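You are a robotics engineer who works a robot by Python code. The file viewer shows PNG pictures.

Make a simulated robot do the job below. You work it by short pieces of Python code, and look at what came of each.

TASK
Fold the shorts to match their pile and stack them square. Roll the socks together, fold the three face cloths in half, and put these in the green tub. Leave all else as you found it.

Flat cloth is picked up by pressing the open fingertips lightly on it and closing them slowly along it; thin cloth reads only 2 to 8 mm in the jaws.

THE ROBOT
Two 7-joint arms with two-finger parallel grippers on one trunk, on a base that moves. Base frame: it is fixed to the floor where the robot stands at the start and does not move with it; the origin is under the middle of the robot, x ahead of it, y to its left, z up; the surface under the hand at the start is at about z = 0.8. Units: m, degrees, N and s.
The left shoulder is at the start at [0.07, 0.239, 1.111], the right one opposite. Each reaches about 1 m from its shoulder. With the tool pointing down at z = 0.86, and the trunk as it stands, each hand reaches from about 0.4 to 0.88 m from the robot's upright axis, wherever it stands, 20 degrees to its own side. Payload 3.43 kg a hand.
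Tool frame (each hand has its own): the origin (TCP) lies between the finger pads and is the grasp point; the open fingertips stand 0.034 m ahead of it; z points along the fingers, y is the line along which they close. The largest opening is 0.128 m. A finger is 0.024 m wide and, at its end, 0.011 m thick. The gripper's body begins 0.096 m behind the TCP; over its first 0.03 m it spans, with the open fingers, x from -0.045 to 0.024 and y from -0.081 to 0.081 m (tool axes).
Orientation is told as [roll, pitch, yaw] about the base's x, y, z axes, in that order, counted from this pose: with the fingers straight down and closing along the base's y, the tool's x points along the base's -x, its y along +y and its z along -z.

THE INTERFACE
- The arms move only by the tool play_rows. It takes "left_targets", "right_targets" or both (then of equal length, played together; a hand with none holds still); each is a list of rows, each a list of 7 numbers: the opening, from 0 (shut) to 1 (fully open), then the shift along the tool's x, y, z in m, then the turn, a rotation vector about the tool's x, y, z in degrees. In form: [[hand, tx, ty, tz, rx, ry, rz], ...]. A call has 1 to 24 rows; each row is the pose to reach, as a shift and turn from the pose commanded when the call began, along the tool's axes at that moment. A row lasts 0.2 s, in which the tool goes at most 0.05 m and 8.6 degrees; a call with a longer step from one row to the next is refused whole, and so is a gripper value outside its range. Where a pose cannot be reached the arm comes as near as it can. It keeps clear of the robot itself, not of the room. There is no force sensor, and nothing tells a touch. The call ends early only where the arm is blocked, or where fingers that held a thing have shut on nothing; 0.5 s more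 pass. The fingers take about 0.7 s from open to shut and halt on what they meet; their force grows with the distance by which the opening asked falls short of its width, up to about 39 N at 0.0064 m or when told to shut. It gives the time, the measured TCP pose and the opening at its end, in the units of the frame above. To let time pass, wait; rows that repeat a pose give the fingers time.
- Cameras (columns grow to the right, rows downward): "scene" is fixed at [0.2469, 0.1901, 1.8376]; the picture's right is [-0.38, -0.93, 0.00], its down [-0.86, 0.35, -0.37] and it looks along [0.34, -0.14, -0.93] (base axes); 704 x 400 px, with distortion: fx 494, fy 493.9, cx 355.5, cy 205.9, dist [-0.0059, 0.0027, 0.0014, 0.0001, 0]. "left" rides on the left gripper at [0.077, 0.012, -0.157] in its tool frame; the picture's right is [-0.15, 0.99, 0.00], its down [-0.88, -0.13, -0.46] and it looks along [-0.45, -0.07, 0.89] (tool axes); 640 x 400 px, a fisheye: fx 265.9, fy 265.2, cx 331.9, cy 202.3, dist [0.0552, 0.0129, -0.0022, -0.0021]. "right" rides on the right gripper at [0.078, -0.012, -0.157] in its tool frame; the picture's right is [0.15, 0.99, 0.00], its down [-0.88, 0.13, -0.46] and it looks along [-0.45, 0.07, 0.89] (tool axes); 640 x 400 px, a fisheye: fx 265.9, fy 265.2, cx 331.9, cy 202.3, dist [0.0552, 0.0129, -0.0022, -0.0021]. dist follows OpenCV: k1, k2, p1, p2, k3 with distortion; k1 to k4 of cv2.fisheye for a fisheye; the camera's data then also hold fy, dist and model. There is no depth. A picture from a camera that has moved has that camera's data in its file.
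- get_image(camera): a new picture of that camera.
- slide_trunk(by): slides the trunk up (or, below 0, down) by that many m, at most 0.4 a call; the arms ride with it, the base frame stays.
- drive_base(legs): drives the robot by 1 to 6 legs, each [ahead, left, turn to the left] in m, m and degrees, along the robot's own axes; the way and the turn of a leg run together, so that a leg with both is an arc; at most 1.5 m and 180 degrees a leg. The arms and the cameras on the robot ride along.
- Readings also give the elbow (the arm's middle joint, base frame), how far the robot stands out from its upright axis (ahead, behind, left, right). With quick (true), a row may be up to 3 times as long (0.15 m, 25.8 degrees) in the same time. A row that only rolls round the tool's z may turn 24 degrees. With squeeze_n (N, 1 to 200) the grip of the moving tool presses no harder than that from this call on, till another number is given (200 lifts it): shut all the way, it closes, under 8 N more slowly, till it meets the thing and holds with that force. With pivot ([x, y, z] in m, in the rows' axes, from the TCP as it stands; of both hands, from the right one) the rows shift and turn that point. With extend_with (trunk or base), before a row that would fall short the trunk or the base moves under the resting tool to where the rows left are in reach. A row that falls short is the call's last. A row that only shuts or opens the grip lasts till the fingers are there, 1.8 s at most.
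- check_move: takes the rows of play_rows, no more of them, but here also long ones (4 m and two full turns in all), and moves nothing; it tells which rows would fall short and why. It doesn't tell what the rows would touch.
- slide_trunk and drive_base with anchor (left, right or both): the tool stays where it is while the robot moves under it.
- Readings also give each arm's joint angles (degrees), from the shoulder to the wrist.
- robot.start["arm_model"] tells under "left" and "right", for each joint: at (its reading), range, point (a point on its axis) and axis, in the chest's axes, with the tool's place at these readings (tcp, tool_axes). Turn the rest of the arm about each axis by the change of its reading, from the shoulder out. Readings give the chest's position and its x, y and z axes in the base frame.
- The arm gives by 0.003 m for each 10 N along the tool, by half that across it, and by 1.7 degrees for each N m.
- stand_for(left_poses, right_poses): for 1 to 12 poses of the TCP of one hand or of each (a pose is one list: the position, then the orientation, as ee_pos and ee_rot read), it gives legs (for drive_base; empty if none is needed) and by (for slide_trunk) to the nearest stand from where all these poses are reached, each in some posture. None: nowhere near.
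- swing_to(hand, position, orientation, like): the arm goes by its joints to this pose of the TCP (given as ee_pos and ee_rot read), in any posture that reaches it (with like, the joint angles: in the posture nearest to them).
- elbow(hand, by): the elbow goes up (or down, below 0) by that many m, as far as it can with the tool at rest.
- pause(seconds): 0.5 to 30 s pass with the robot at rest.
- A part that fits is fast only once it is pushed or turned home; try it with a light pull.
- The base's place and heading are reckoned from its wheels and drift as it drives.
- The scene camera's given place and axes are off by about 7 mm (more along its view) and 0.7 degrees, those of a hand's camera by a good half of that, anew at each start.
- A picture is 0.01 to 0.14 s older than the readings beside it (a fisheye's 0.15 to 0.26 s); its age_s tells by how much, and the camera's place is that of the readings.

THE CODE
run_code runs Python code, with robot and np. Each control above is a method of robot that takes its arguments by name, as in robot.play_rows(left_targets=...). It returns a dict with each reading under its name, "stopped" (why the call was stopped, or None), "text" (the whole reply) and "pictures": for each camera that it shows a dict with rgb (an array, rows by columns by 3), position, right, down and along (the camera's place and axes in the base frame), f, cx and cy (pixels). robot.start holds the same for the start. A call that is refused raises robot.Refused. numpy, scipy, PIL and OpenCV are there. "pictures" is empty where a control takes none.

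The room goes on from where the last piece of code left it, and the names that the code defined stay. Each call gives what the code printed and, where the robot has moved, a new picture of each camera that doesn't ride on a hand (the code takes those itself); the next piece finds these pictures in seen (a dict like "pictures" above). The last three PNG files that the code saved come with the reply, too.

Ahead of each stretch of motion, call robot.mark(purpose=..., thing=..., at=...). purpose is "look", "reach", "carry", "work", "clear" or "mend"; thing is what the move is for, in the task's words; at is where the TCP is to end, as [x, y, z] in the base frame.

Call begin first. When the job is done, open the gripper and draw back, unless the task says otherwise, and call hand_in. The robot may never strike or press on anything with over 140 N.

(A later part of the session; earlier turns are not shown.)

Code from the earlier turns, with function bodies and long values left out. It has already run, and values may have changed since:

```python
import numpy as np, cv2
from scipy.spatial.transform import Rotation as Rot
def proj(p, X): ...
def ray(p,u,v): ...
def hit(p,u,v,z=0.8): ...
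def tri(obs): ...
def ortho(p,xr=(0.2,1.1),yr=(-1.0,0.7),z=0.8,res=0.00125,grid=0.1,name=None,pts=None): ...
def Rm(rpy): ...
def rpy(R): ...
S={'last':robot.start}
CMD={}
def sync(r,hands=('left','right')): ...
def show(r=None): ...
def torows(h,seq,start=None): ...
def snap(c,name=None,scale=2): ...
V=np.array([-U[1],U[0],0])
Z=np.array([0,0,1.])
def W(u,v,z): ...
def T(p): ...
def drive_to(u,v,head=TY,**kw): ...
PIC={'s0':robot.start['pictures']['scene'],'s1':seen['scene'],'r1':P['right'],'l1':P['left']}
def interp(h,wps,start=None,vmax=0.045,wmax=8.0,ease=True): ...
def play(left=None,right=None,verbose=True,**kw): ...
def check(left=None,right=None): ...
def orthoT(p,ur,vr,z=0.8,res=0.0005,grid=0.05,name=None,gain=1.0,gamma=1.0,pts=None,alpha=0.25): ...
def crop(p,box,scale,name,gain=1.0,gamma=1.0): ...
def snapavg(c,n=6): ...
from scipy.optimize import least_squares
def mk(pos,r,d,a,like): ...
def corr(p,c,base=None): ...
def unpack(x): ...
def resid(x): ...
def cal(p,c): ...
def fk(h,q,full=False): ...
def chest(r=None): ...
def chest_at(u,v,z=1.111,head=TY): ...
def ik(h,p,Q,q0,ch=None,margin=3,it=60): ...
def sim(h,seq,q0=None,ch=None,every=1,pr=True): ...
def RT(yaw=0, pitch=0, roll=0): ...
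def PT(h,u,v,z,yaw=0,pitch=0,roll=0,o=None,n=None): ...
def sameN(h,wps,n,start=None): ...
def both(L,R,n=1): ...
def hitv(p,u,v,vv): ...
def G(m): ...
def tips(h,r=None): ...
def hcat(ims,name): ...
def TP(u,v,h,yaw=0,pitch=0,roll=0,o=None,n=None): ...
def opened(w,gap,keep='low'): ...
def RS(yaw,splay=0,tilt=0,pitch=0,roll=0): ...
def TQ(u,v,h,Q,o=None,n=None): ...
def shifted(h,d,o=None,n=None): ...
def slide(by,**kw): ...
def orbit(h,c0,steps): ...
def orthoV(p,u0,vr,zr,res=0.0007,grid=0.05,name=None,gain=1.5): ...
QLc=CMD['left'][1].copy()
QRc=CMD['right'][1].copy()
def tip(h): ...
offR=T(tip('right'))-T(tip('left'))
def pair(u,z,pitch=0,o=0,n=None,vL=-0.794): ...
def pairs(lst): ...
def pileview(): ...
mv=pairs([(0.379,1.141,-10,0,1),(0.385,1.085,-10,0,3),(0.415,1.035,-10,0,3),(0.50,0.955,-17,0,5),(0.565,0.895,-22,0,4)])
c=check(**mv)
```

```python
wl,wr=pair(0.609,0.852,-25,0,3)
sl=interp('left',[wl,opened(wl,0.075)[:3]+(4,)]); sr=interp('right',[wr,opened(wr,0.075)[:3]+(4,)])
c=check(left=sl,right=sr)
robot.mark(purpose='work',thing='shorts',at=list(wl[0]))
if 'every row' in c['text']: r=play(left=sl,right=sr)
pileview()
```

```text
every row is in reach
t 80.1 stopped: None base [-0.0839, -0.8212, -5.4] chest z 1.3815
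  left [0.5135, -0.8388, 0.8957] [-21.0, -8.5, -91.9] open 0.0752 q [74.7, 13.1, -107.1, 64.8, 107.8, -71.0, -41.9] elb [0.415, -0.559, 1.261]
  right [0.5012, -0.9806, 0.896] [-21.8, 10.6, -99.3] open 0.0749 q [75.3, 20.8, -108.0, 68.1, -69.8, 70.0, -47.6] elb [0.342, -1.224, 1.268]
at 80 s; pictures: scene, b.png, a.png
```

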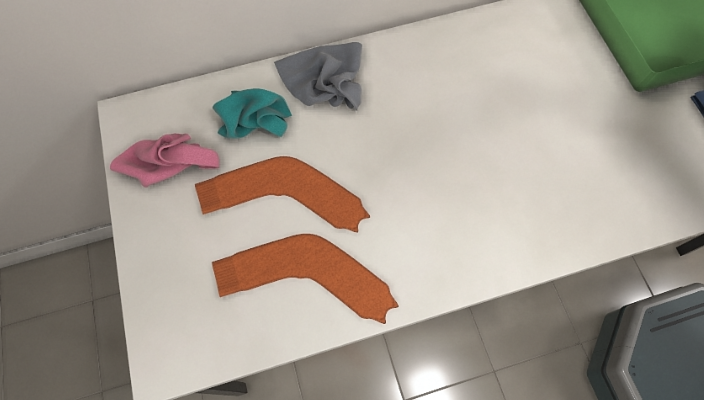

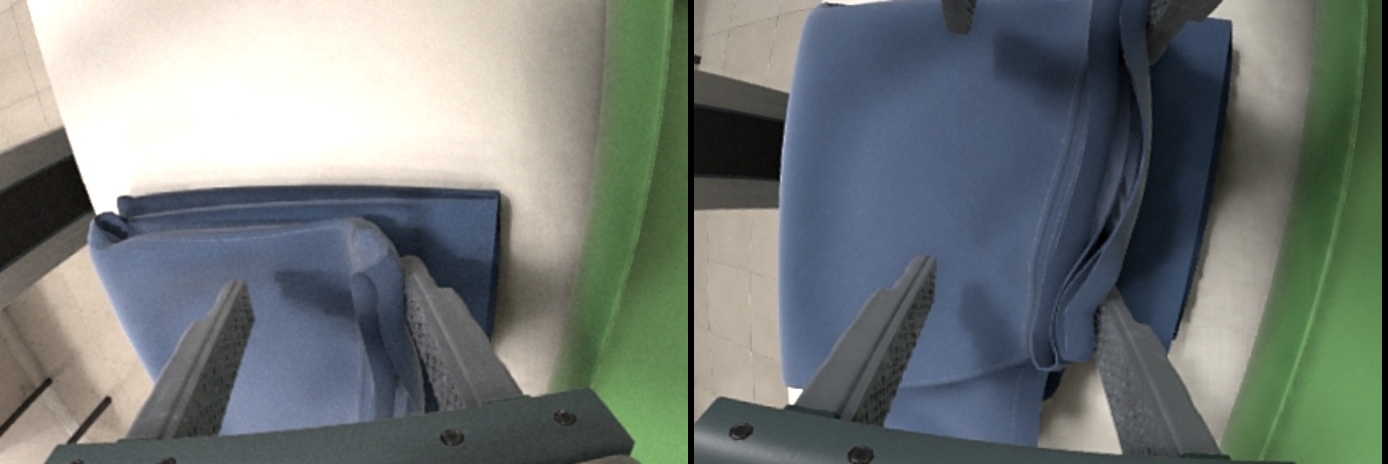

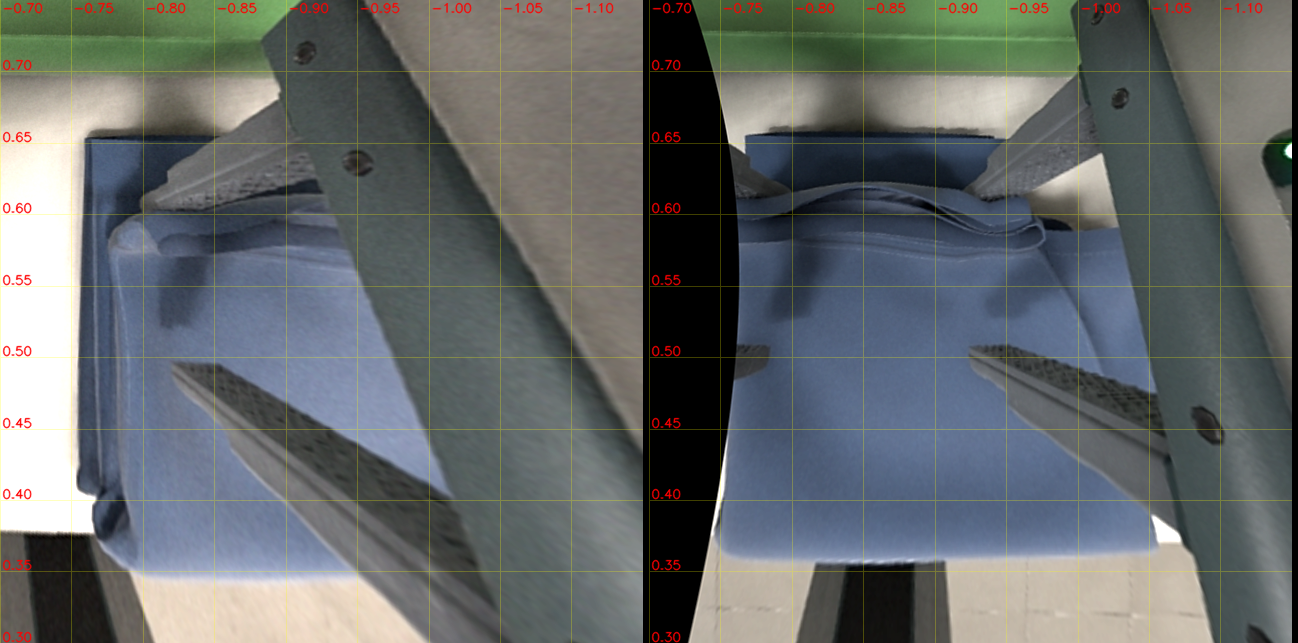

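```python
mv=pairs([(0.612,0.854,-4,G(0.108),4),(0.661,0.846,-4,G(0.022),7),(0.661,0.87,-4,G(0.022),1),(0.62,0.97,-4,G(0.07),3)])
c=check(**mv)
robot.mark(purpose='clear',thing='shorts',at=list(mv['left'][-1][0]))
if 'every row' in c['text']: r=play(**mv)
pileview()
```

```text
every row is in reach
t 84.2 stopped: None base [-0.084, -0.8212, -5.4] chest z 1.3814
  left [0.546, -0.8426, 1.0034] [0.3, -9.1, -95.3] open 0.0698 q [88.5, 19.8, -110.3, 88.4, 92.2, -60.4, -22.2] elb [0.426, -0.51, 1.36]
  right [0.5327, -0.9839, 1.003] [-0.5, 11.3, -95.2] open 0.0698 q [88.9, 28.5, -111.1, 91.4, -85.4, 58.5, -29.5] elb [0.332, -1.278, 1.362]
at 84 s; pictures: scene, b.png, a.png
```

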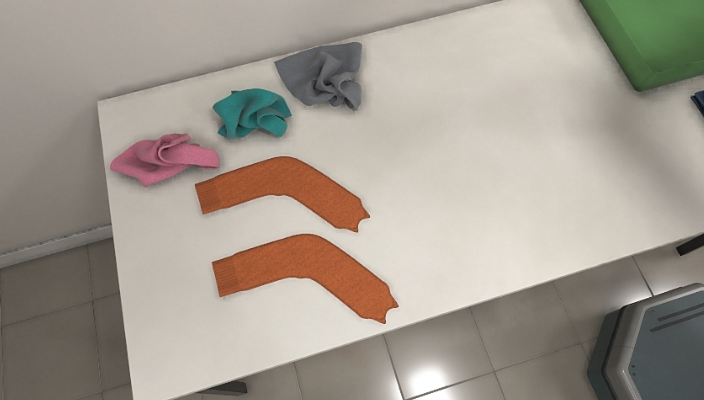

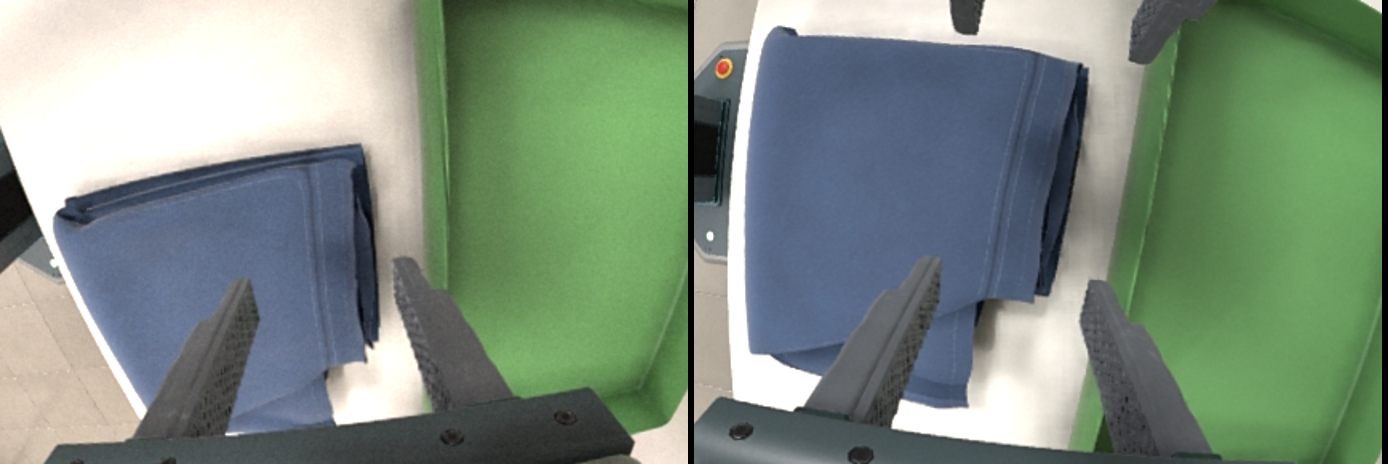

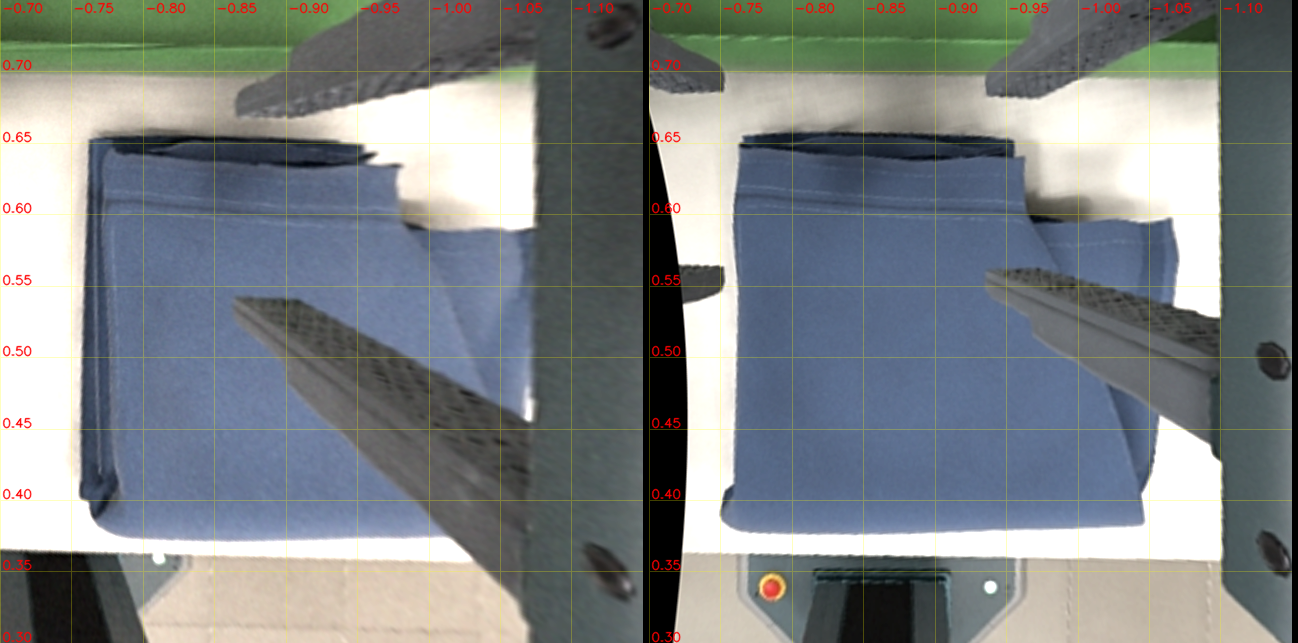

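```python
s=snapavg('scene',10); PIC['s2']=s; sc=cal(s,'scene')
orthoT(sc,(0.33,0.85),(0.02,0.5),z=0.803,res=0.0006,name='a.png',gain=1.15)
orthoT(sc,(0.78,1.12),(-0.08,0.66),z=0.812,res=0.00053,name='b.png',gain=1.3,alpha=0.15)
crop(s,(95,30,385,200),4.8,'c.png',gain=1.3);
```

```text
at 84 s; pictures: a.png, b.png, c.png
```

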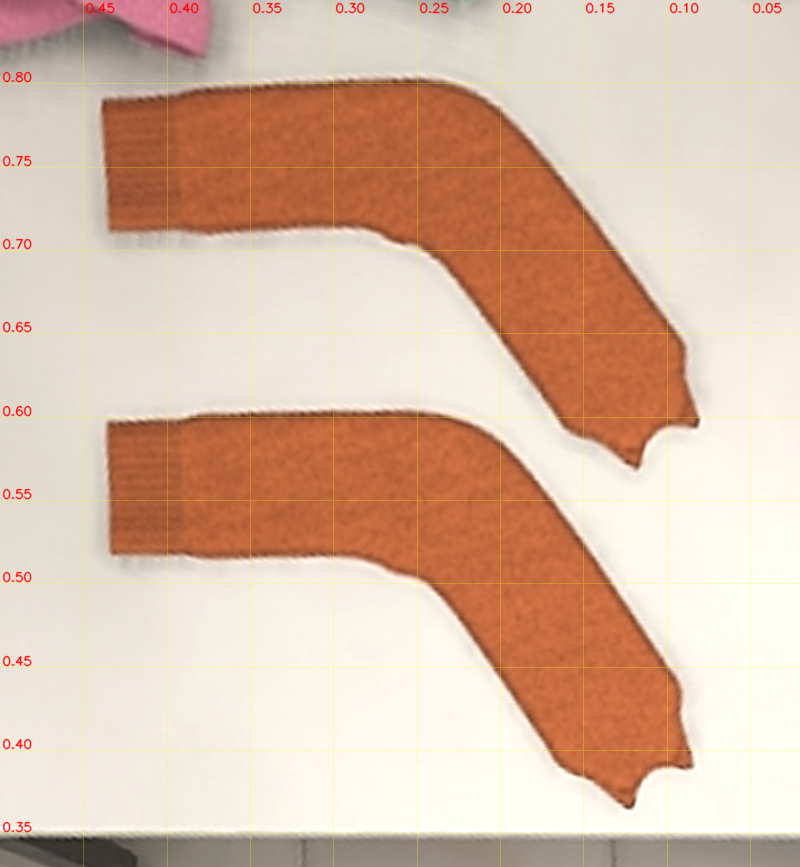

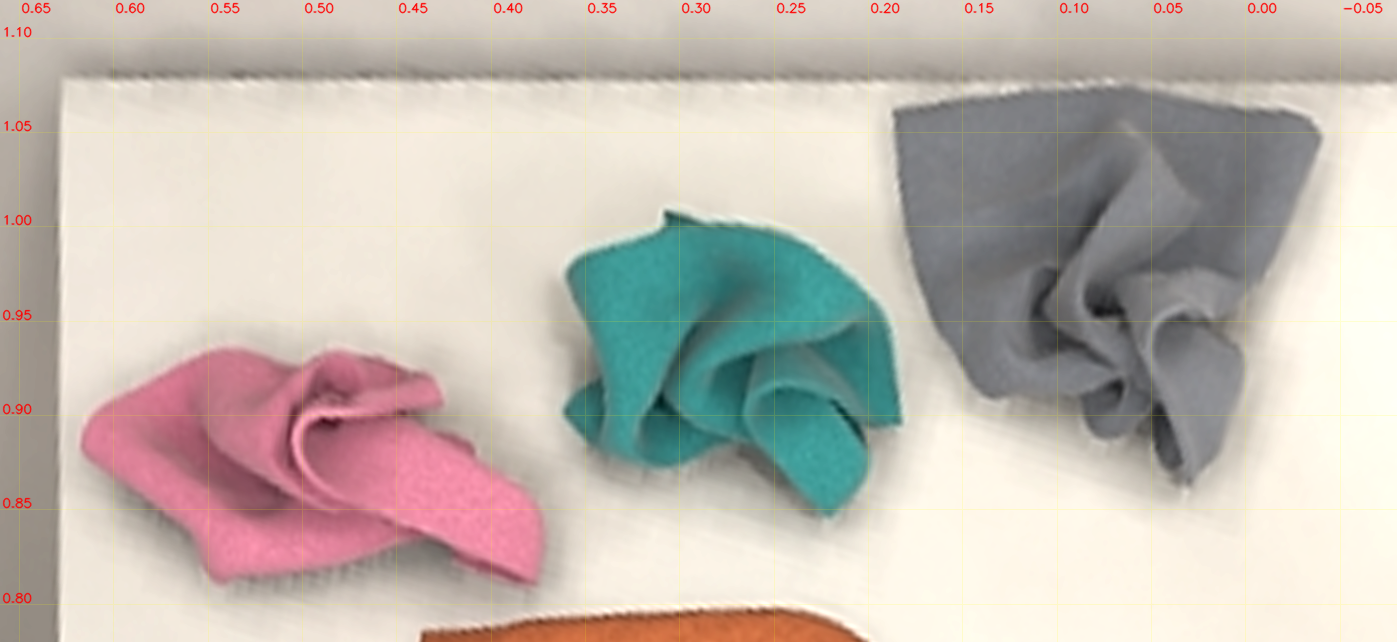

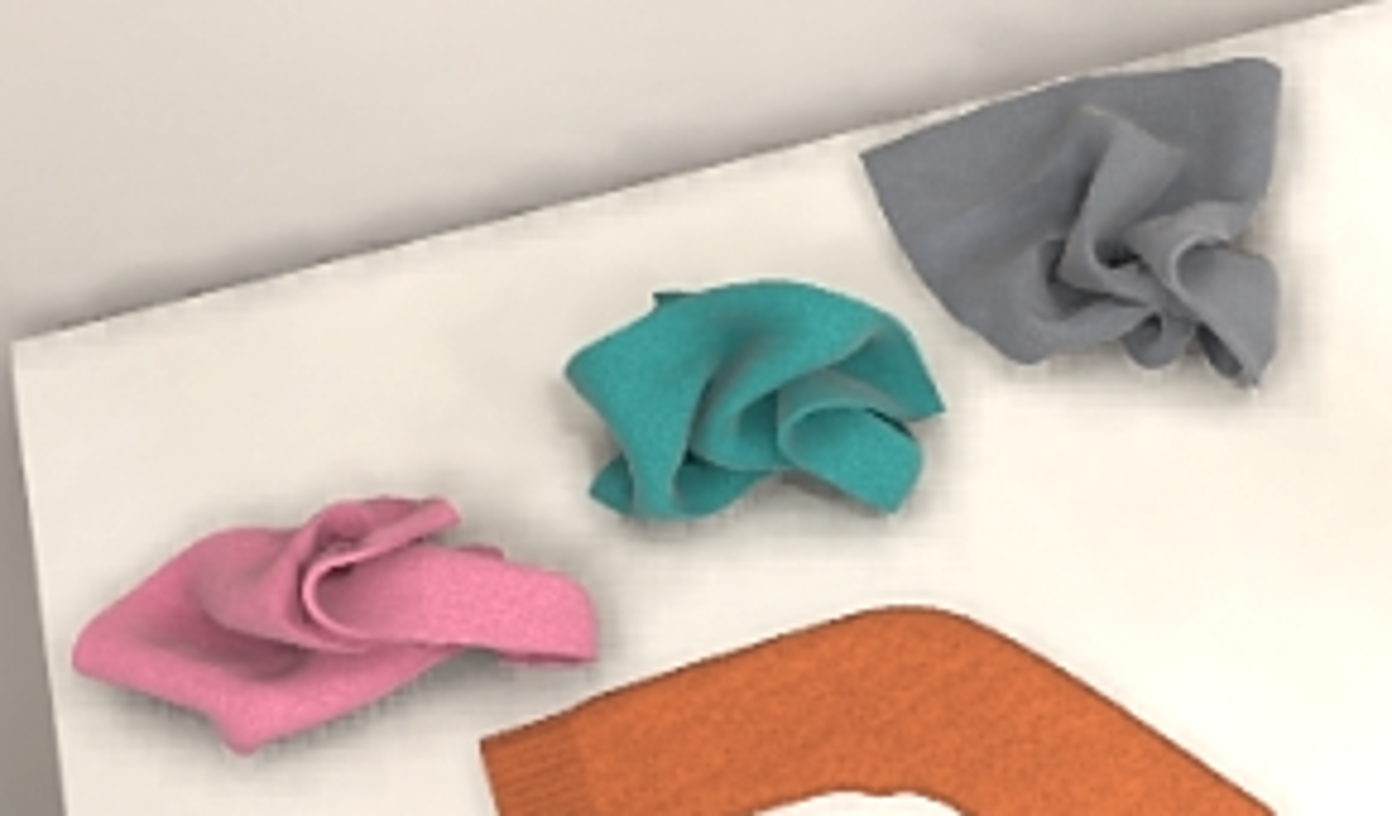

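```python
robot.mark(purpose='reach',thing='socks',at=list(W(0.751,0.417,0.836)))
r=drive_to(0.03,0.25); print(T(np.r_[r['robot x, y, heading'][:2],0]),r['robot x, y, heading'],r['stopped'])
QsL=RT(0); QsR=RT(-54)
mv=both([TQ(0.751,0.417,0.045,QsL,G(0.048))],[TQ(0.628,0.133,0.045,QsR,G(0.05))])
c=check(**mv)
if 'every row' in c['text']: r=play(**mv)
pl=snap('left'); pr=snap('right'); hcat([pl['rgb'],pr['rgb']],'a.png')
a=orthoT(cal(pl,'left'),(0.5,0.85),(0.28,0.52),z=0.803,res=0.0005,grid=0.02,pts=[T(t) for t in tips('left')],gain=1.2)
b=orthoT(cal(pr,'right'),(0.35,0.72),(0.02,0.28),z=0.803,res=0.0005,grid=0.02,pts=[T(t) for t in tips('right')],gain=1.2)
hcat([a,b],'b.png')
```

```text
[0.01719407 0.26565166 0.        ] [0.0412, 0.263, -4.7] None
every row is in reach
t 93.3 stopped: None base [0.0412, 0.2631, -4.7] chest z 1.381
  left [0.7861, 0.3477, 0.8805] [0.0, 0.2, -5.4] open 0.0479 q [77.6, 13.9, -113.9, 52.7, 96.6, -61.4, 39.1] elb [0.546, 0.534, 1.278]
  right [0.6372, 0.0766, 0.8809] [0.0, -0.1, -59.5] open 0.0497 q [81.3, 23.3, -118.8, 86.8, -97.9, 57.5, -57.4] elb [0.474, -0.159, 1.304]
at 93 s; pictures: scene, a.png, b.png
```

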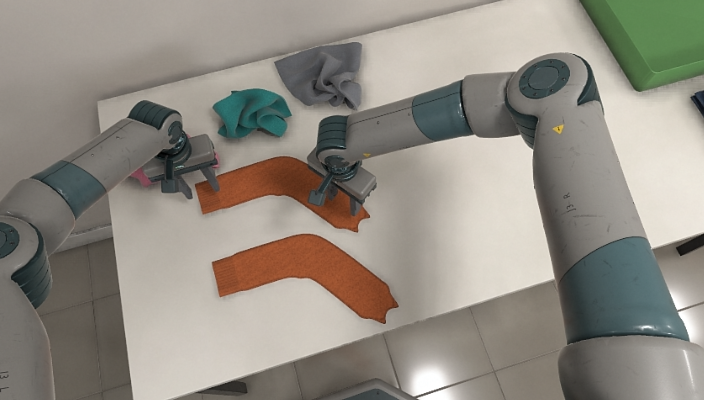

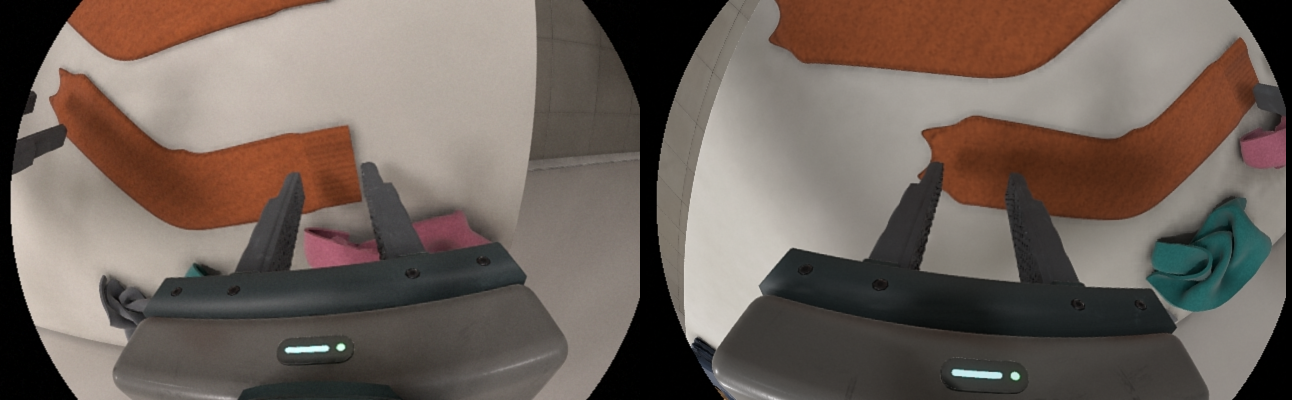

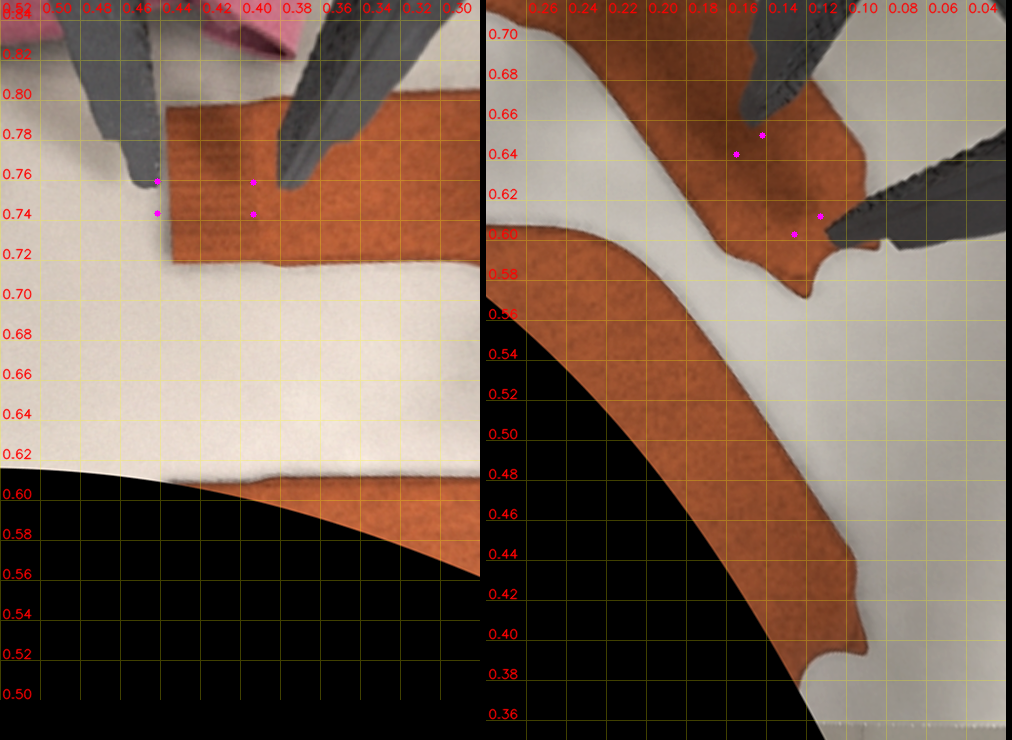

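```python
def pinch_seq(h,u,v,Q,gap,shift=(0,0),hh=-0.001,n=6,start=None,pre=0.012):
    s=interp(h,[TQ(u,v,hh+pre,Q,G(gap)),TQ(u,v,hh,Q,G(gap),2)],start=start); s+=[s[-1]]
    s+=interp(h,[TQ(u+shift[0],v+shift[1],hh,Q,0,n)],start=s[-1]); s+=[s[-1]]
    return s
robot.mark(purpose='reach',thing='socks',at=list(W(0.758,0.40,0.835)))
L=pinch_seq('left',0.758,0.416,QsL,0.048,(0,-0.018)); R=pinch_seq('right',0.632,0.134,QsR,0.05,(0.015,0.011))
r=play(left=L,right=R); print(CMD['left'][0],CMD['right'][0])
pl=snap('left'); pr=snap('right')
hcat([crop(pl,(200,60,460,260),2.6,None,gain=1.3),crop(pr,(200,60,460,260),2.6,None,gain=1.3)],'a.png')
```

```text
t 95.6 stopped: None base [0.0412, 0.2631, -4.7] chest z 1.3814
  left [0.792, 0.3287, 0.8367] [-0.1, 0.1, -5.1] open 0.0065 q [71.7, 7.6, -111.5, 39.0, 96.9, -60.9, 32.9] elb [0.535, 0.486, 1.236]
  right [0.6571, 0.0869, 0.8368] [0.0, 0.1, -59.4] open 0.0061 q [76.7, 18.8, -118.9, 76.2, -96.0, 55.0, -62.8] elb [0.479, -0.127, 1.271]
[0.79095214 0.32766249 0.835     ] [0.65747893 0.08576396 0.835     ]
at 96 s; pictures: scene, a.png
```

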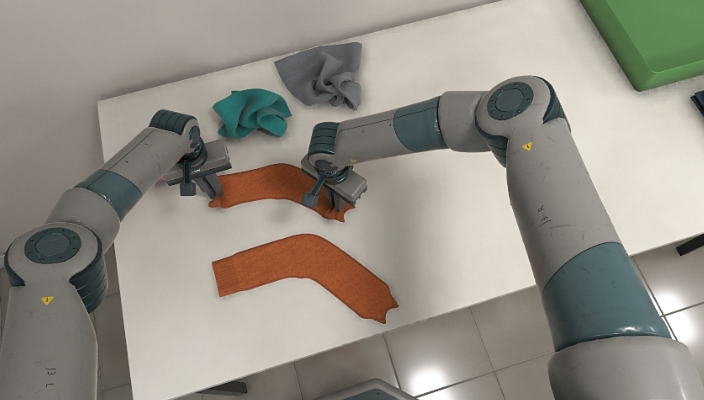

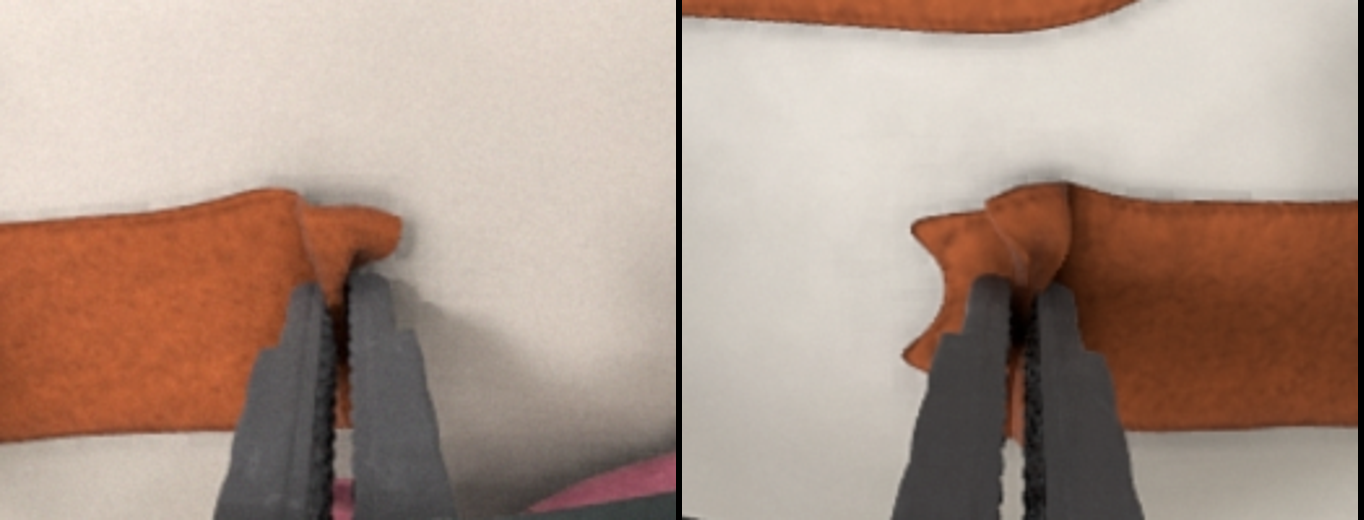

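```python
tL=T(tip('left')); tR=T(tip('right'))
def carry(h,t,Q,d):
    return interp(h,[TQ(t[0]-0.02,t[1],0.07,Q,0,3),TQ(t[0]+d[0]*0.35,t[1],0.095,Q,0,2),TQ(t[0]+d[0]*0.7,t[1]+d[1],0.075,Q,0,3),TQ(t[0]+d[0],t[1]+d[1],0.02,Q,0,4),TQ(t[0]+d[0],t[1]+d[1],0.006,Q,0,2)])
L=carry('left',tL,QsL,(-0.193,-0.002)); R=carry('right',tR,QsR,(-0.205,0.004))
c=check(left=L,right=R)
robot.mark(purpose='carry',thing='socks',at=list(L[-1][0]))
if 'every row' in c['text']: r=play(left=L,right=R)
pl=snap('left'); pr=snap('right'); hcat([pl['rgb'],pr['rgb']],'a.png')
```

```text
every row is in reach
t 98.8 stopped: None base [0.0412, 0.2631, -4.7] chest z 1.3817
  left [0.5983, 0.3438, 0.8435] [0.0, 0.0, -5.2] open 0.0032 q [78.9, 23.5, -123.1, 94.3, 73.9, -54.1, 78.9] elb [0.534, 0.607, 1.287]
  right [0.4532, 0.1095, 0.8423] [0.0, 0.1, -59.4] open 0.0061 q [75.1, 25.7, -124.8, 113.9, -123.1, 60.4, -23.9] elb [0.455, -0.176, 1.262]
at 99 s; pictures: scene, a.png
```

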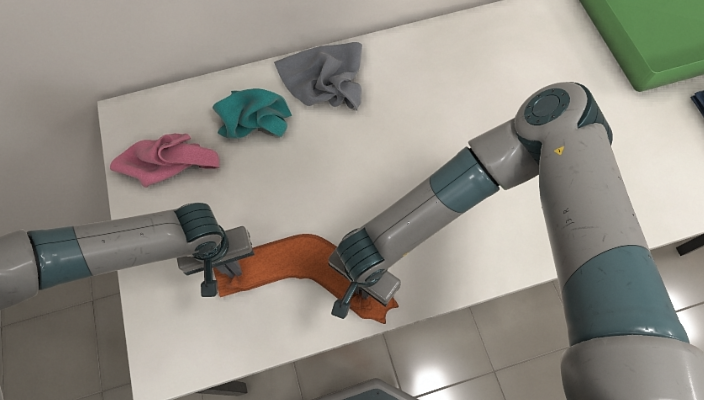

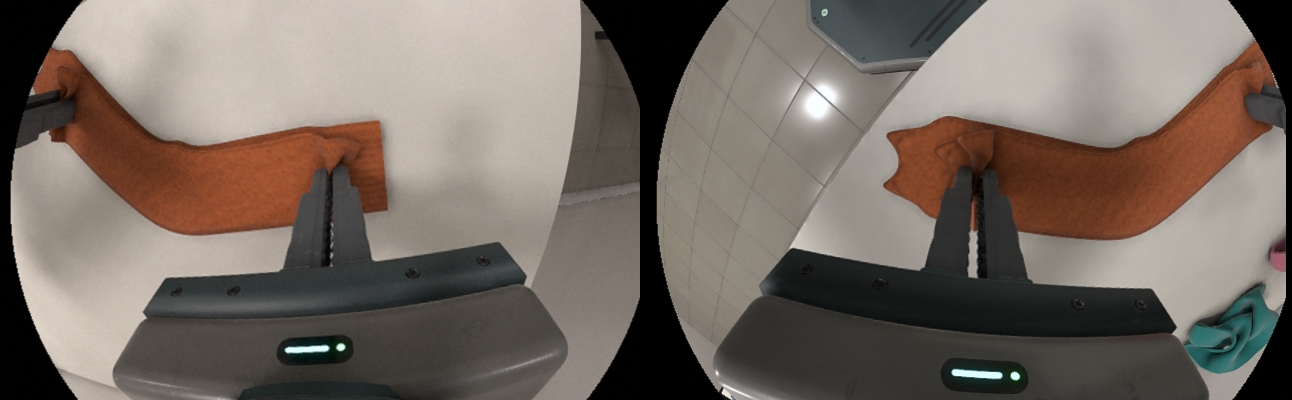

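```python
tL=T(tip('left')); tR=T(tip('right'))
L=interp('left',[TQ(tL[0],0.416,0.007,QsL,G(0.053),5)])
R=interp('right',[TQ(tR[0]-0.018,tR[1]-0.013,0.006,QsR,G(0.052),5),TQ(tR[0]-0.018,tR[1]-0.02,0.07,QsR,G(0.052),2)])
robot.mark(purpose='clear',thing='socks',at=list(R[-1][0]))
r=play(left=L,right=R)
pl=snap('left'); pr=snap('right'); hcat([crop(pl,(160,60,480,280),2.1,None,gain=1.3),crop(pr,(160,60,480,280),2.1,None,gain=1.3)],'a.png')
orthoT(cal(pl,'left'),(0.48,0.66),(0.3,0.5),z=0.805,res=0.0003,grid=0.02,pts=[T(t) for t in tips('left')],gain=1.2,name='b.png');
```

```text
t 100.7 stopped: None base [0.0412, 0.2631, -4.7] chest z 1.382
  left [0.6002, 0.3636, 0.843] [-0.1, 0.1, -5.2] open 0.0533 q [79.0, 25.8, -123.5, 94.9, 73.7, -53.5, 77.3] elb [0.53, 0.623, 1.289]
  right [0.4338, 0.0911, 0.9066] [0.0, 0.2, -59.4] open 0.0518 q [81.1, 30.2, -124.0, 124.7, -121.0, 64.3, -21.4] elb [0.449, -0.206, 1.305]
at 101 s; pictures: scene, a.png, b.png
```

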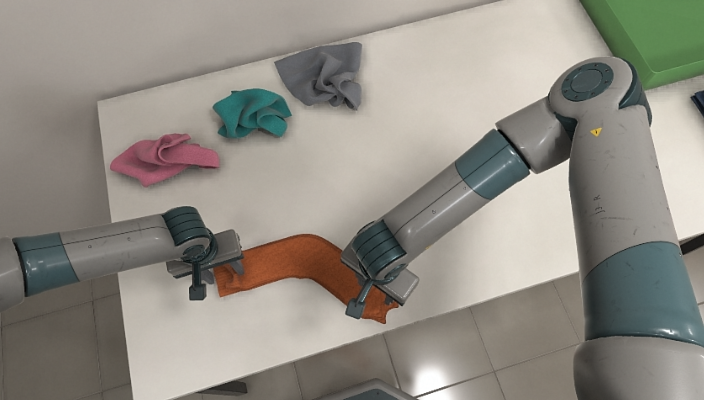

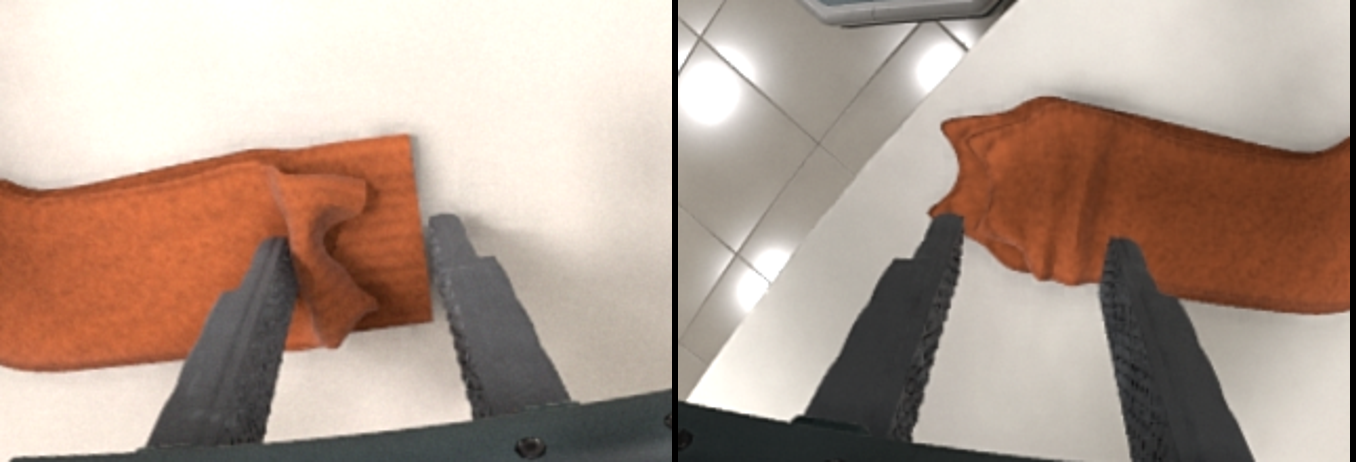

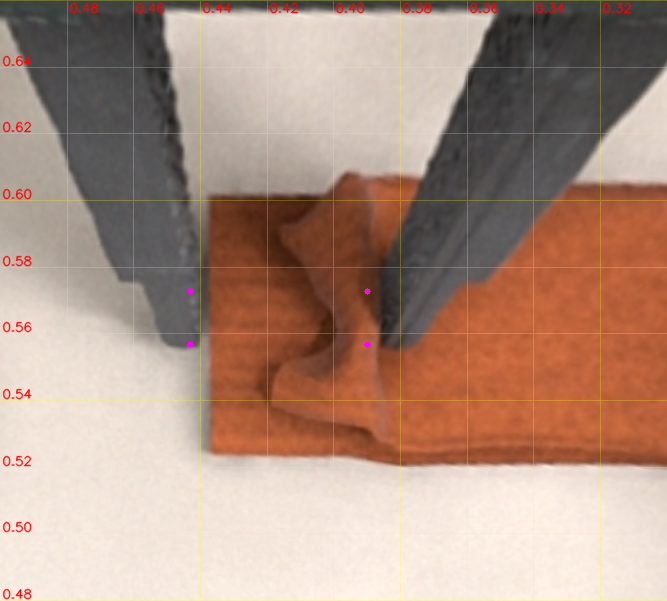

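```python
Qp=RT(0,0,-7)
L=interp('left',[TQ(0.563,0.4155,0.0,Qp,G(0.055),2)]); L+=[L[-1]]
L+=interp('left',[TQ(0.563,0.396,-0.001,Qp,0,7)],start=L[-1]); L+=[L[-1]]
robot.mark(purpose='reach',thing='socks',at=list(L[-1][0]))
r=play(left=L)
pl=snap('left'); a=crop(pl,(200,60,460,260),2.6,None,gain=1.3)
L=interp('left',[TQ(0.563,0.37,0.08,RT(0),0,4)])
robot.mark(purpose='carry',thing='socks',at=list(W(0.6,0.3,1.28)))
r=play(left=L)
pl=snap('left'); pr=snap('right')
hcat([a,crop(pl,(200,60,460,260),2.6,None,gain=1.3)],'a.png'); crop(pr,(320,0,640,250),3,'b.png',gain=1.3);
```

```text
t 103.2 stopped: None base [0.0412, 0.2631, -4.7] chest z 1.3825
  left [0.5972, 0.3484, 0.8366] [-7.2, 0.2, -5.0] open 0.0083 q [77.1, 27.7, -121.9, 94.5, 74.8, -47.2, 74.2] elb [0.523, 0.637, 1.278]
  right [0.4336, 0.0914, 0.9063] [-0.1, 0.2, -59.4] open 0.0518 q [81.0, 30.1, -124.1, 124.5, -120.9, 64.3, -21.5] elb [0.449, -0.206, 1.305]
t 105.3 stopped: None base [0.0412, 0.2631, -4.7] chest z 1.3819
  left [0.5942, 0.3178, 0.9157] [-0.2, 0.1, -5.2] open 0.0079 q [85.5, 23.1, -120.9, 101.0, 78.1, -58.8, 82.1] elb [0.544, 0.602, 1.334]
  right [0.4338, 0.0912, 0.9063] [-0.1, 0.2, -59.4] open 0.0518 q [81.7, 29.8, -124.8, 124.7, -120.8, 63.7, -21.0] elb [0.451, -0.204, 1.308]
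at 105 s; pictures: scene, a.png, b.png
```

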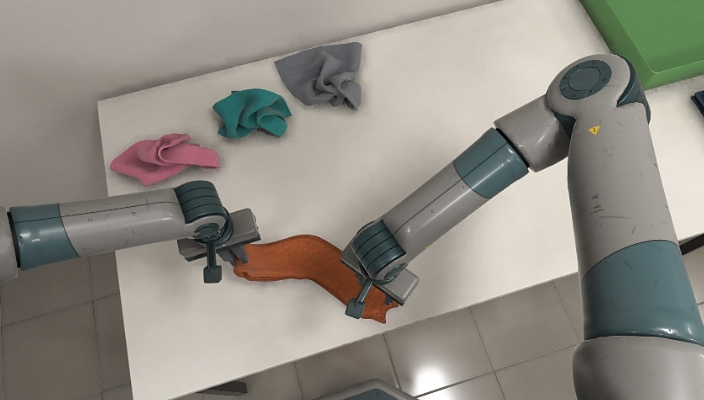

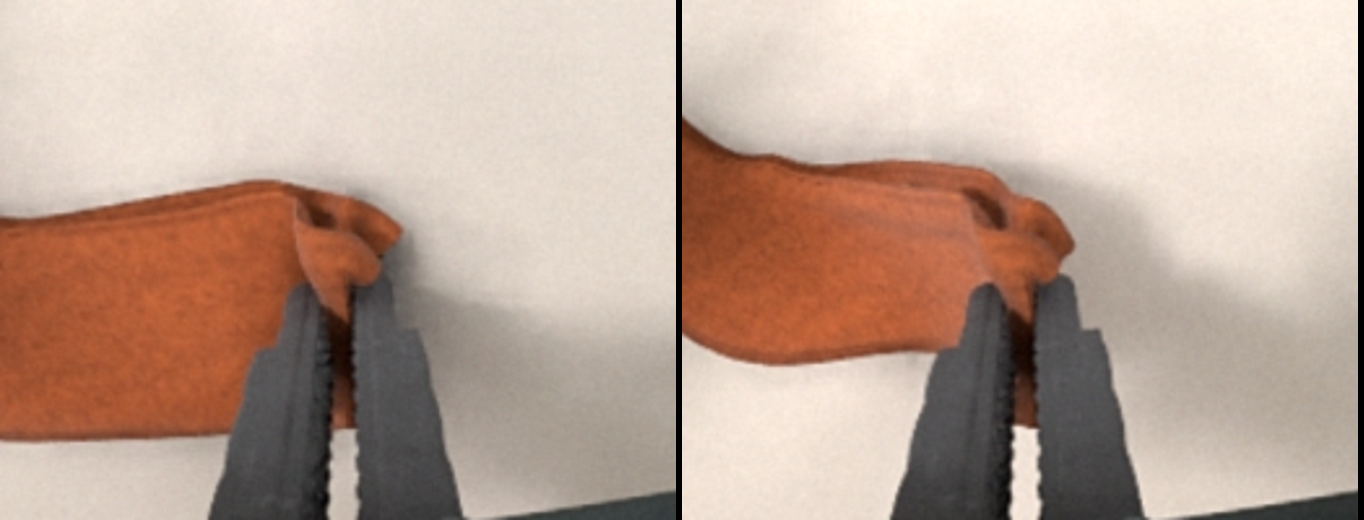

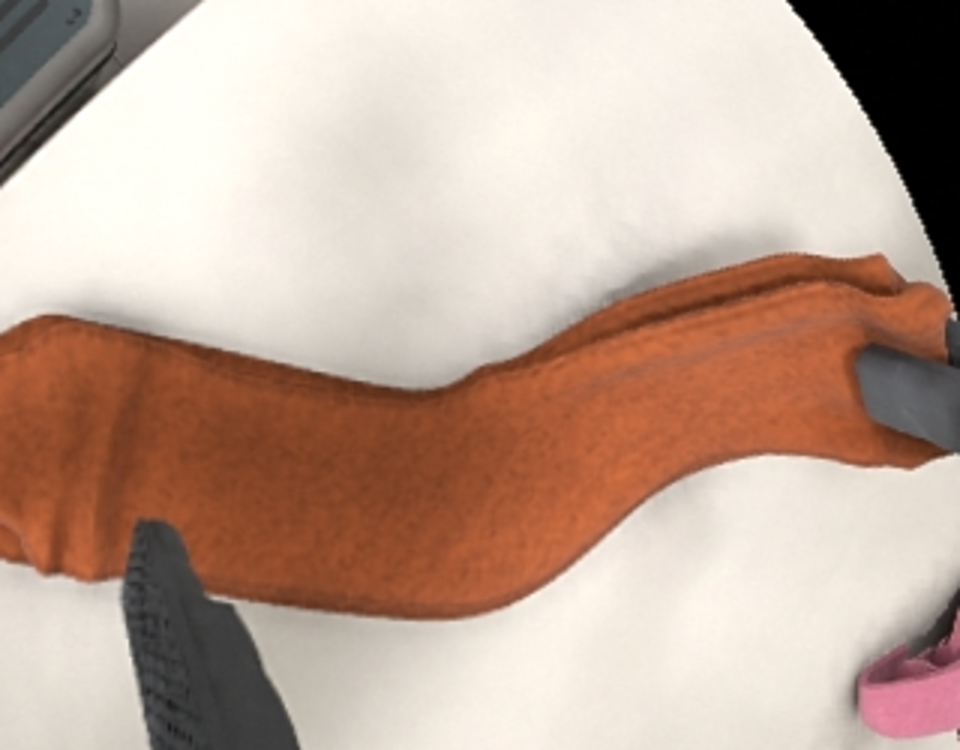

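```python
def fkw(h,q):
    c,A=chest(); p,Q,pts,axs=fk(h,q,True); return c+A@p,A@Q,c+pts@A.T,axs@A.T
def desc(h,q):
    p,Q,pts,axs=fkw(h,q); z=T(Q[:,2]); t=T(p+0.034*Q[:,2])
    # roll: angle of the tool's x from straight up, about +z
    up=Z-Q[:,2]*Q[2,2]; up/=np.linalg.norm(up); ang=np.degrees(np.arctan2(np.cross(up,Q[:,0])@Q[:,2],up@Q[:,0]))
    return dict(tip=t.round(3),head=round(np.degrees(np.arctan2(z[1],z[0])),1),down=round(-np.degrees(np.arcsin(z[2])),1),roll=round(ang,1),elb=T(pts[3]).round(2))
print('q5/q7 axes angle at q6=0',[round(np.degrees(np.arccos(fkw('right',[80,30,-100,90,0,a,0])[3][4]@fkw('right',[80,30,-100,90,0,a,0])[3][6])),2) for a in(-1,0,1)])
def spindle(head,down,tipz,q0=(70,20,-90,80),tu=None):
    def f(x):
        p,Q,_,_=fkw('right',[*x,-160,0,-168]); z=T(Q[:,2]); t=T(p+0.034*Q[:,2])
        return [np.degrees(np.arctan2(z[1],z[0]))-head,-np.degrees(np.arcsin(z[2]))-down,200*(t[2]-tipz),200*(t[0]-tu)]
    s=least_squares(f,q0); return s.x
for head in(45,60,75):
  for down in(0,20):
    for tu in(0.62,0.72):
        x=spindle(head,down,1.21,tu=tu); print(head,down,x.round(0),desc('right',[*x,-160,0,-168]))
```

```text
q5/q7 axes angle at q6=0 [np.float64(1.0), np.float64(0.0), np.float64(1.0)]
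45 0 [ 18.  69. -34. 125.] {'tip': array([0.62 , 0.041, 1.21 ]), 'head': np.float64(45.0), 'down': np.float64(-0.0), 'roll': np.float64(147.3), 'elb': array([ 0.17, -0.37,  1.22])}
45 0 [ 44.  60. -57. 111.] {'tip': array([0.72 , 0.076, 1.21 ]), 'head': np.float64(45.0), 'down': np.float64(0.0), 'roll': np.float64(144.8), 'elb': array([ 0.27, -0.33,  1.22])}
45 20 [ 125.   78. -144.  125.] {'tip': array([ 0.62 , -0.011,  1.21 ]), 'head': np.float64(45.0), 'down': np.float64(20.0), 'roll': np.float64(128.0), 'elb': array([ 0.19, -0.39,  1.42])}
45 20 [ 105.   65. -123.  111.] {'tip': array([0.72 , 0.028, 1.21 ]), 'head': np.float64(45.0), 'down': np.float64(20.0), 'roll': np.float64(123.1), 'elb': array([ 0.29, -0.35,  1.42])}
60 0 [ 49.  58. -67. 122.] {'tip': array([0.62, 0.19, 1.21]), 'head': np.float64(60.0), 'down': np.float64(-0.0), 'roll': np.float64(146.6), 'elb': array([ 0.29, -0.32,  1.22])}
60 0 [ 61.  42. -75. 105.] {'tip': array([0.72 , 0.272, 1.21 ]), 'head': np.float64(60.0), 'down': np.float64(0.0), 'roll': np.float64(144.2), 'elb': array([ 0.39, -0.24,  1.22])}
60 20 [ 105.   63. -123.  124.] {'tip': array([0.62 , 0.132, 1.21 ]), 'head': np.float64(60.0), 'down': np.float64(20.0), 'roll': np.float64(127.5), 'elb': array([ 0.31, -0.34,  1.42])}
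60 20 [  99.   46. -116.  107.] {'tip': array([0.72 , 0.214, 1.21 ]), 'head': np.float64(60.0), 'down': np.float64(20.0), 'roll': np.float64(121.7), 'elb': array([ 0.41, -0.26,  1.42])}
75 0 [ 65.  33. -83. 109.] {'tip': array([0.62 , 0.401, 1.21 ]), 'head': np.float64(75.0), 'down': np.float64(0.0), 'roll': np.float64(144.5), 'elb': array([ 0.43, -0.18,  1.22])}
75 0 [ 70.   5. -85.  77.] {'tip': array([0.712, 0.591, 1.213]), 'head': np.float64(71.8), 'down': np.float64(1.2), 'roll': np.float64(142.4), 'elb': array([0.49, 0.02, 1.24])}
75 20 [  98.   39. -114.  115.] {'tip': array([0.62 , 0.322, 1.21 ]), 'head': np.float64(75.0), 'down': np.float64(20.0), 'roll': np.float64(124.2), 'elb': array([ 0.44, -0.22,  1.42])}
75 20 [  95.    4. -112.   80.] {'tip': array([0.715, 0.563, 1.21 ]), 'head': np.float64(73.2), 'down': np.float64(19.7), 'roll': np.float64(112.7), 'elb': array([0.52, 0.02, 1.41])}
at 105 s; pictures: none, as the robot has not moved
```

```python
xs=spindle(60,0,1.22,tu=0.66); d0=desc('right',[*xs,-160,0,-168]); print(xs.round(1),d0)
qS=[*xs,-160,0,-168+(180-d0['roll'])]; print(np.round(qS,1),desc('right',qS))
q0=np.array(S['last']['right_joint angles'])
for s in np.linspace(0,1,7): print(desc('right',q0+(np.array(qS)-q0)*s))
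pS,QS,_,_=fkw('right',qS); aS=QS[:,2]; tipS=pS+0.034*aS
QH=RT(-120)
pre=T(tipS+0.085*aS); print('pre',pre)
L=sameN('left',[TQ(0.575,0.30,0.22,RT(-15),0),TQ(0.64,0.28,0.40,RT(-50),0),TQ(pre[0],pre[1],1.24-0.802,QH,0)],20)
R=interp('right',[shifted('right',W(0.0,-0.06,0.08),G(0.07),6)])
print(len(L)); c=check(left=L,right=R); sim('left',L,every=6);
```

```text
[ 56.   53.1 -71.7 116.1] {'tip': array([0.66 , 0.212, 1.22 ]), 'head': np.float64(60.0), 'down': np.float64(-0.0), 'roll': np.float64(144.0), 'elb': array([ 0.33, -0.3 ,  1.23])}
[  56.    53.1  -71.7  116.1 -160.     0.  -132. ] {'tip': array([0.66 , 0.212, 1.22 ]), 'head': np.float64(60.0), 'down': np.float64(-0.0), 'roll': np.float64(-180.0), 'elb': array([ 0.33, -0.3 ,  1.23])}
{'tip': array([0.421, 0.13 , 0.874]), 'head': np.float64(81.6), 'down': np.float64(89.8), 'roll': np.float64(-44.3), 'elb': array([ 0.47, -0.16,  1.31])}
{'tip': array([0.462, 0.206, 0.899]), 'head': np.float64(74.3), 'down': np.float64(71.7), 'roll': np.float64(-67.1), 'elb': array([ 0.45, -0.19,  1.29])}
{'tip': array([0.512, 0.258, 0.946]), 'head': np.float64(70.1), 'down': np.float64(54.6), 'roll': np.float64(-87.4), 'elb': array([ 0.43, -0.21,  1.27])}
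{'tip': array([0.564, 0.282, 1.01 ]), 'head': np.float64(66.2), 'down': np.float64(38.6), 'roll': np.float64(-108.7), 'elb': array([ 0.41, -0.23,  1.25])}
{'tip': array([0.61 , 0.278, 1.081]), 'head': np.float64(62.9), 'down': np.float64(24.1), 'roll': np.float64(-130.9), 'elb': array([ 0.38, -0.26,  1.24])}
{'tip': array([0.643, 0.252, 1.153]), 'head': np.float64(60.6), 'down': np.float64(11.0), 'roll': np.float64(-154.6), 'elb': array([ 0.36, -0.28,  1.24])}
{'tip': array([0.66 , 0.212, 1.22 ]), 'head': np.float64(60.0), 'down': np.float64(-0.0), 'roll': np.float64(-180.0), 'elb': array([ 0.33, -0.3 ,  1.23])}
pre [0.70252558 0.28518601 1.21997495]
20
every row is in reach
left 0 [0.566 0.353 0.95 ] [  80.   25. -107.  102.   76.  -71.   76.] err 0.0 0.0 elb [0.48 0.66 1.3 ]
left 6 [0.609 0.289 1.151] [ 97.  18. -99.  96.  96. -82.  43.] err 0.0 0.0 elb [0.5  0.61 1.43]
left 12 [0.661 0.282 1.249] [ 107.   14. -101.   82.  107.  -86.   -8.] err 0.0 0.0 elb [0.49 0.58 1.5 ]
left 18 [0.697 0.285 1.27 ] [ 108.   11. -102.   72.  110.  -88.  -55.] err 0.0 0.0 elb [0.49 0.56 1.51]
left 19 [0.703 0.285 1.274] [ 108.   11. -102.   70.  110.  -88.  -63.] err 0.0 0.0 elb [0.49 0.55 1.51]
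at 105 s; pictures: scene
```

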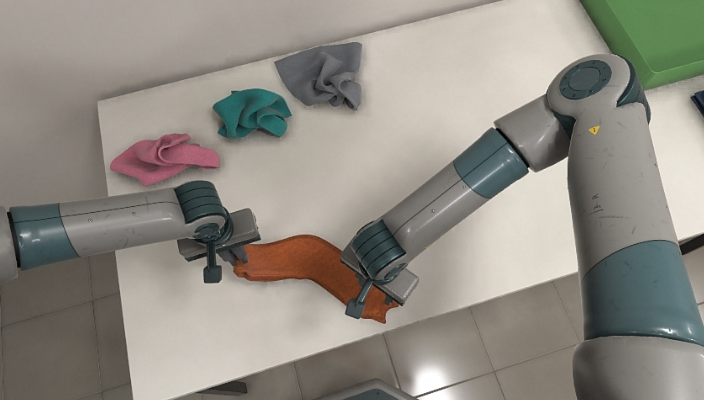

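```python
pre=T(tipS+0.125*aS)
L=sameN('left',[TQ(0.58,0.31,0.22,RT(-15),0),TQ(0.65,0.31,0.40,RT(-50),0),TQ(pre[0],pre[1],1.245-0.802,QH,0)],21)
c=check(left=L,right=R)
robot.mark(purpose='carry',thing='socks',at=list(L[-1][0]))
if 'every row' in c['text']: r=play(left=L,right=R)
def swing(h,q):
    p,Q,_,_=fkw(h,q)
    r=robot.swing_to(hand=h,position=[float(x) for x in p],orientation=[float(x) for x in rpy(Q)],like=[float(x) for x in q]); sync(r,(h,)); show(r); return r
robot.mark(purpose='reach',thing='socks',at=list(pS))
r=swing('right',qS)
pl=snap('left','left.png'); pr=snap('right','right.png')
```

```text
every row is in reach
t 110.8 stopped: None base [0.0412, 0.2631, -4.7] chest z 1.3807
  left [0.7477, 0.2534, 1.2793] [0.1, 0.0, -125.2] open 0.0076 q [105.2, 13.7, -95.4, 69.0, 104.1, -93.4, -65.4] elb [0.545, 0.53, 1.489]
  right [0.4283, 0.0308, 0.9859] [0.2, 0.0, -59.4] open 0.0698 q [92.1, 40.9, -124.6, 134.2, -113.9, 65.7, -27.4] elb [0.408, -0.271, 1.375]
t 114.5 stopped: None base [0.0412, 0.2631, -4.7] chest z 1.3816
  left [0.7478, 0.2533, 1.2796] [0.1, 0.0, -125.2] open 0.0076 q [105.1, 13.7, -95.4, 69.0, 104.1, -93.4, -65.4] elb [0.545, 0.53, 1.49]
  right [0.6572, 0.1219, 1.2184] [179.1, -89.9, -124.1] open 0.0698 q [55.7, 53.5, -71.5, 116.5, -155.8, -0.3, -136.4] elb [0.298, -0.328, 1.233]
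at 115 s; pictures: scene, left.png, right.png
```

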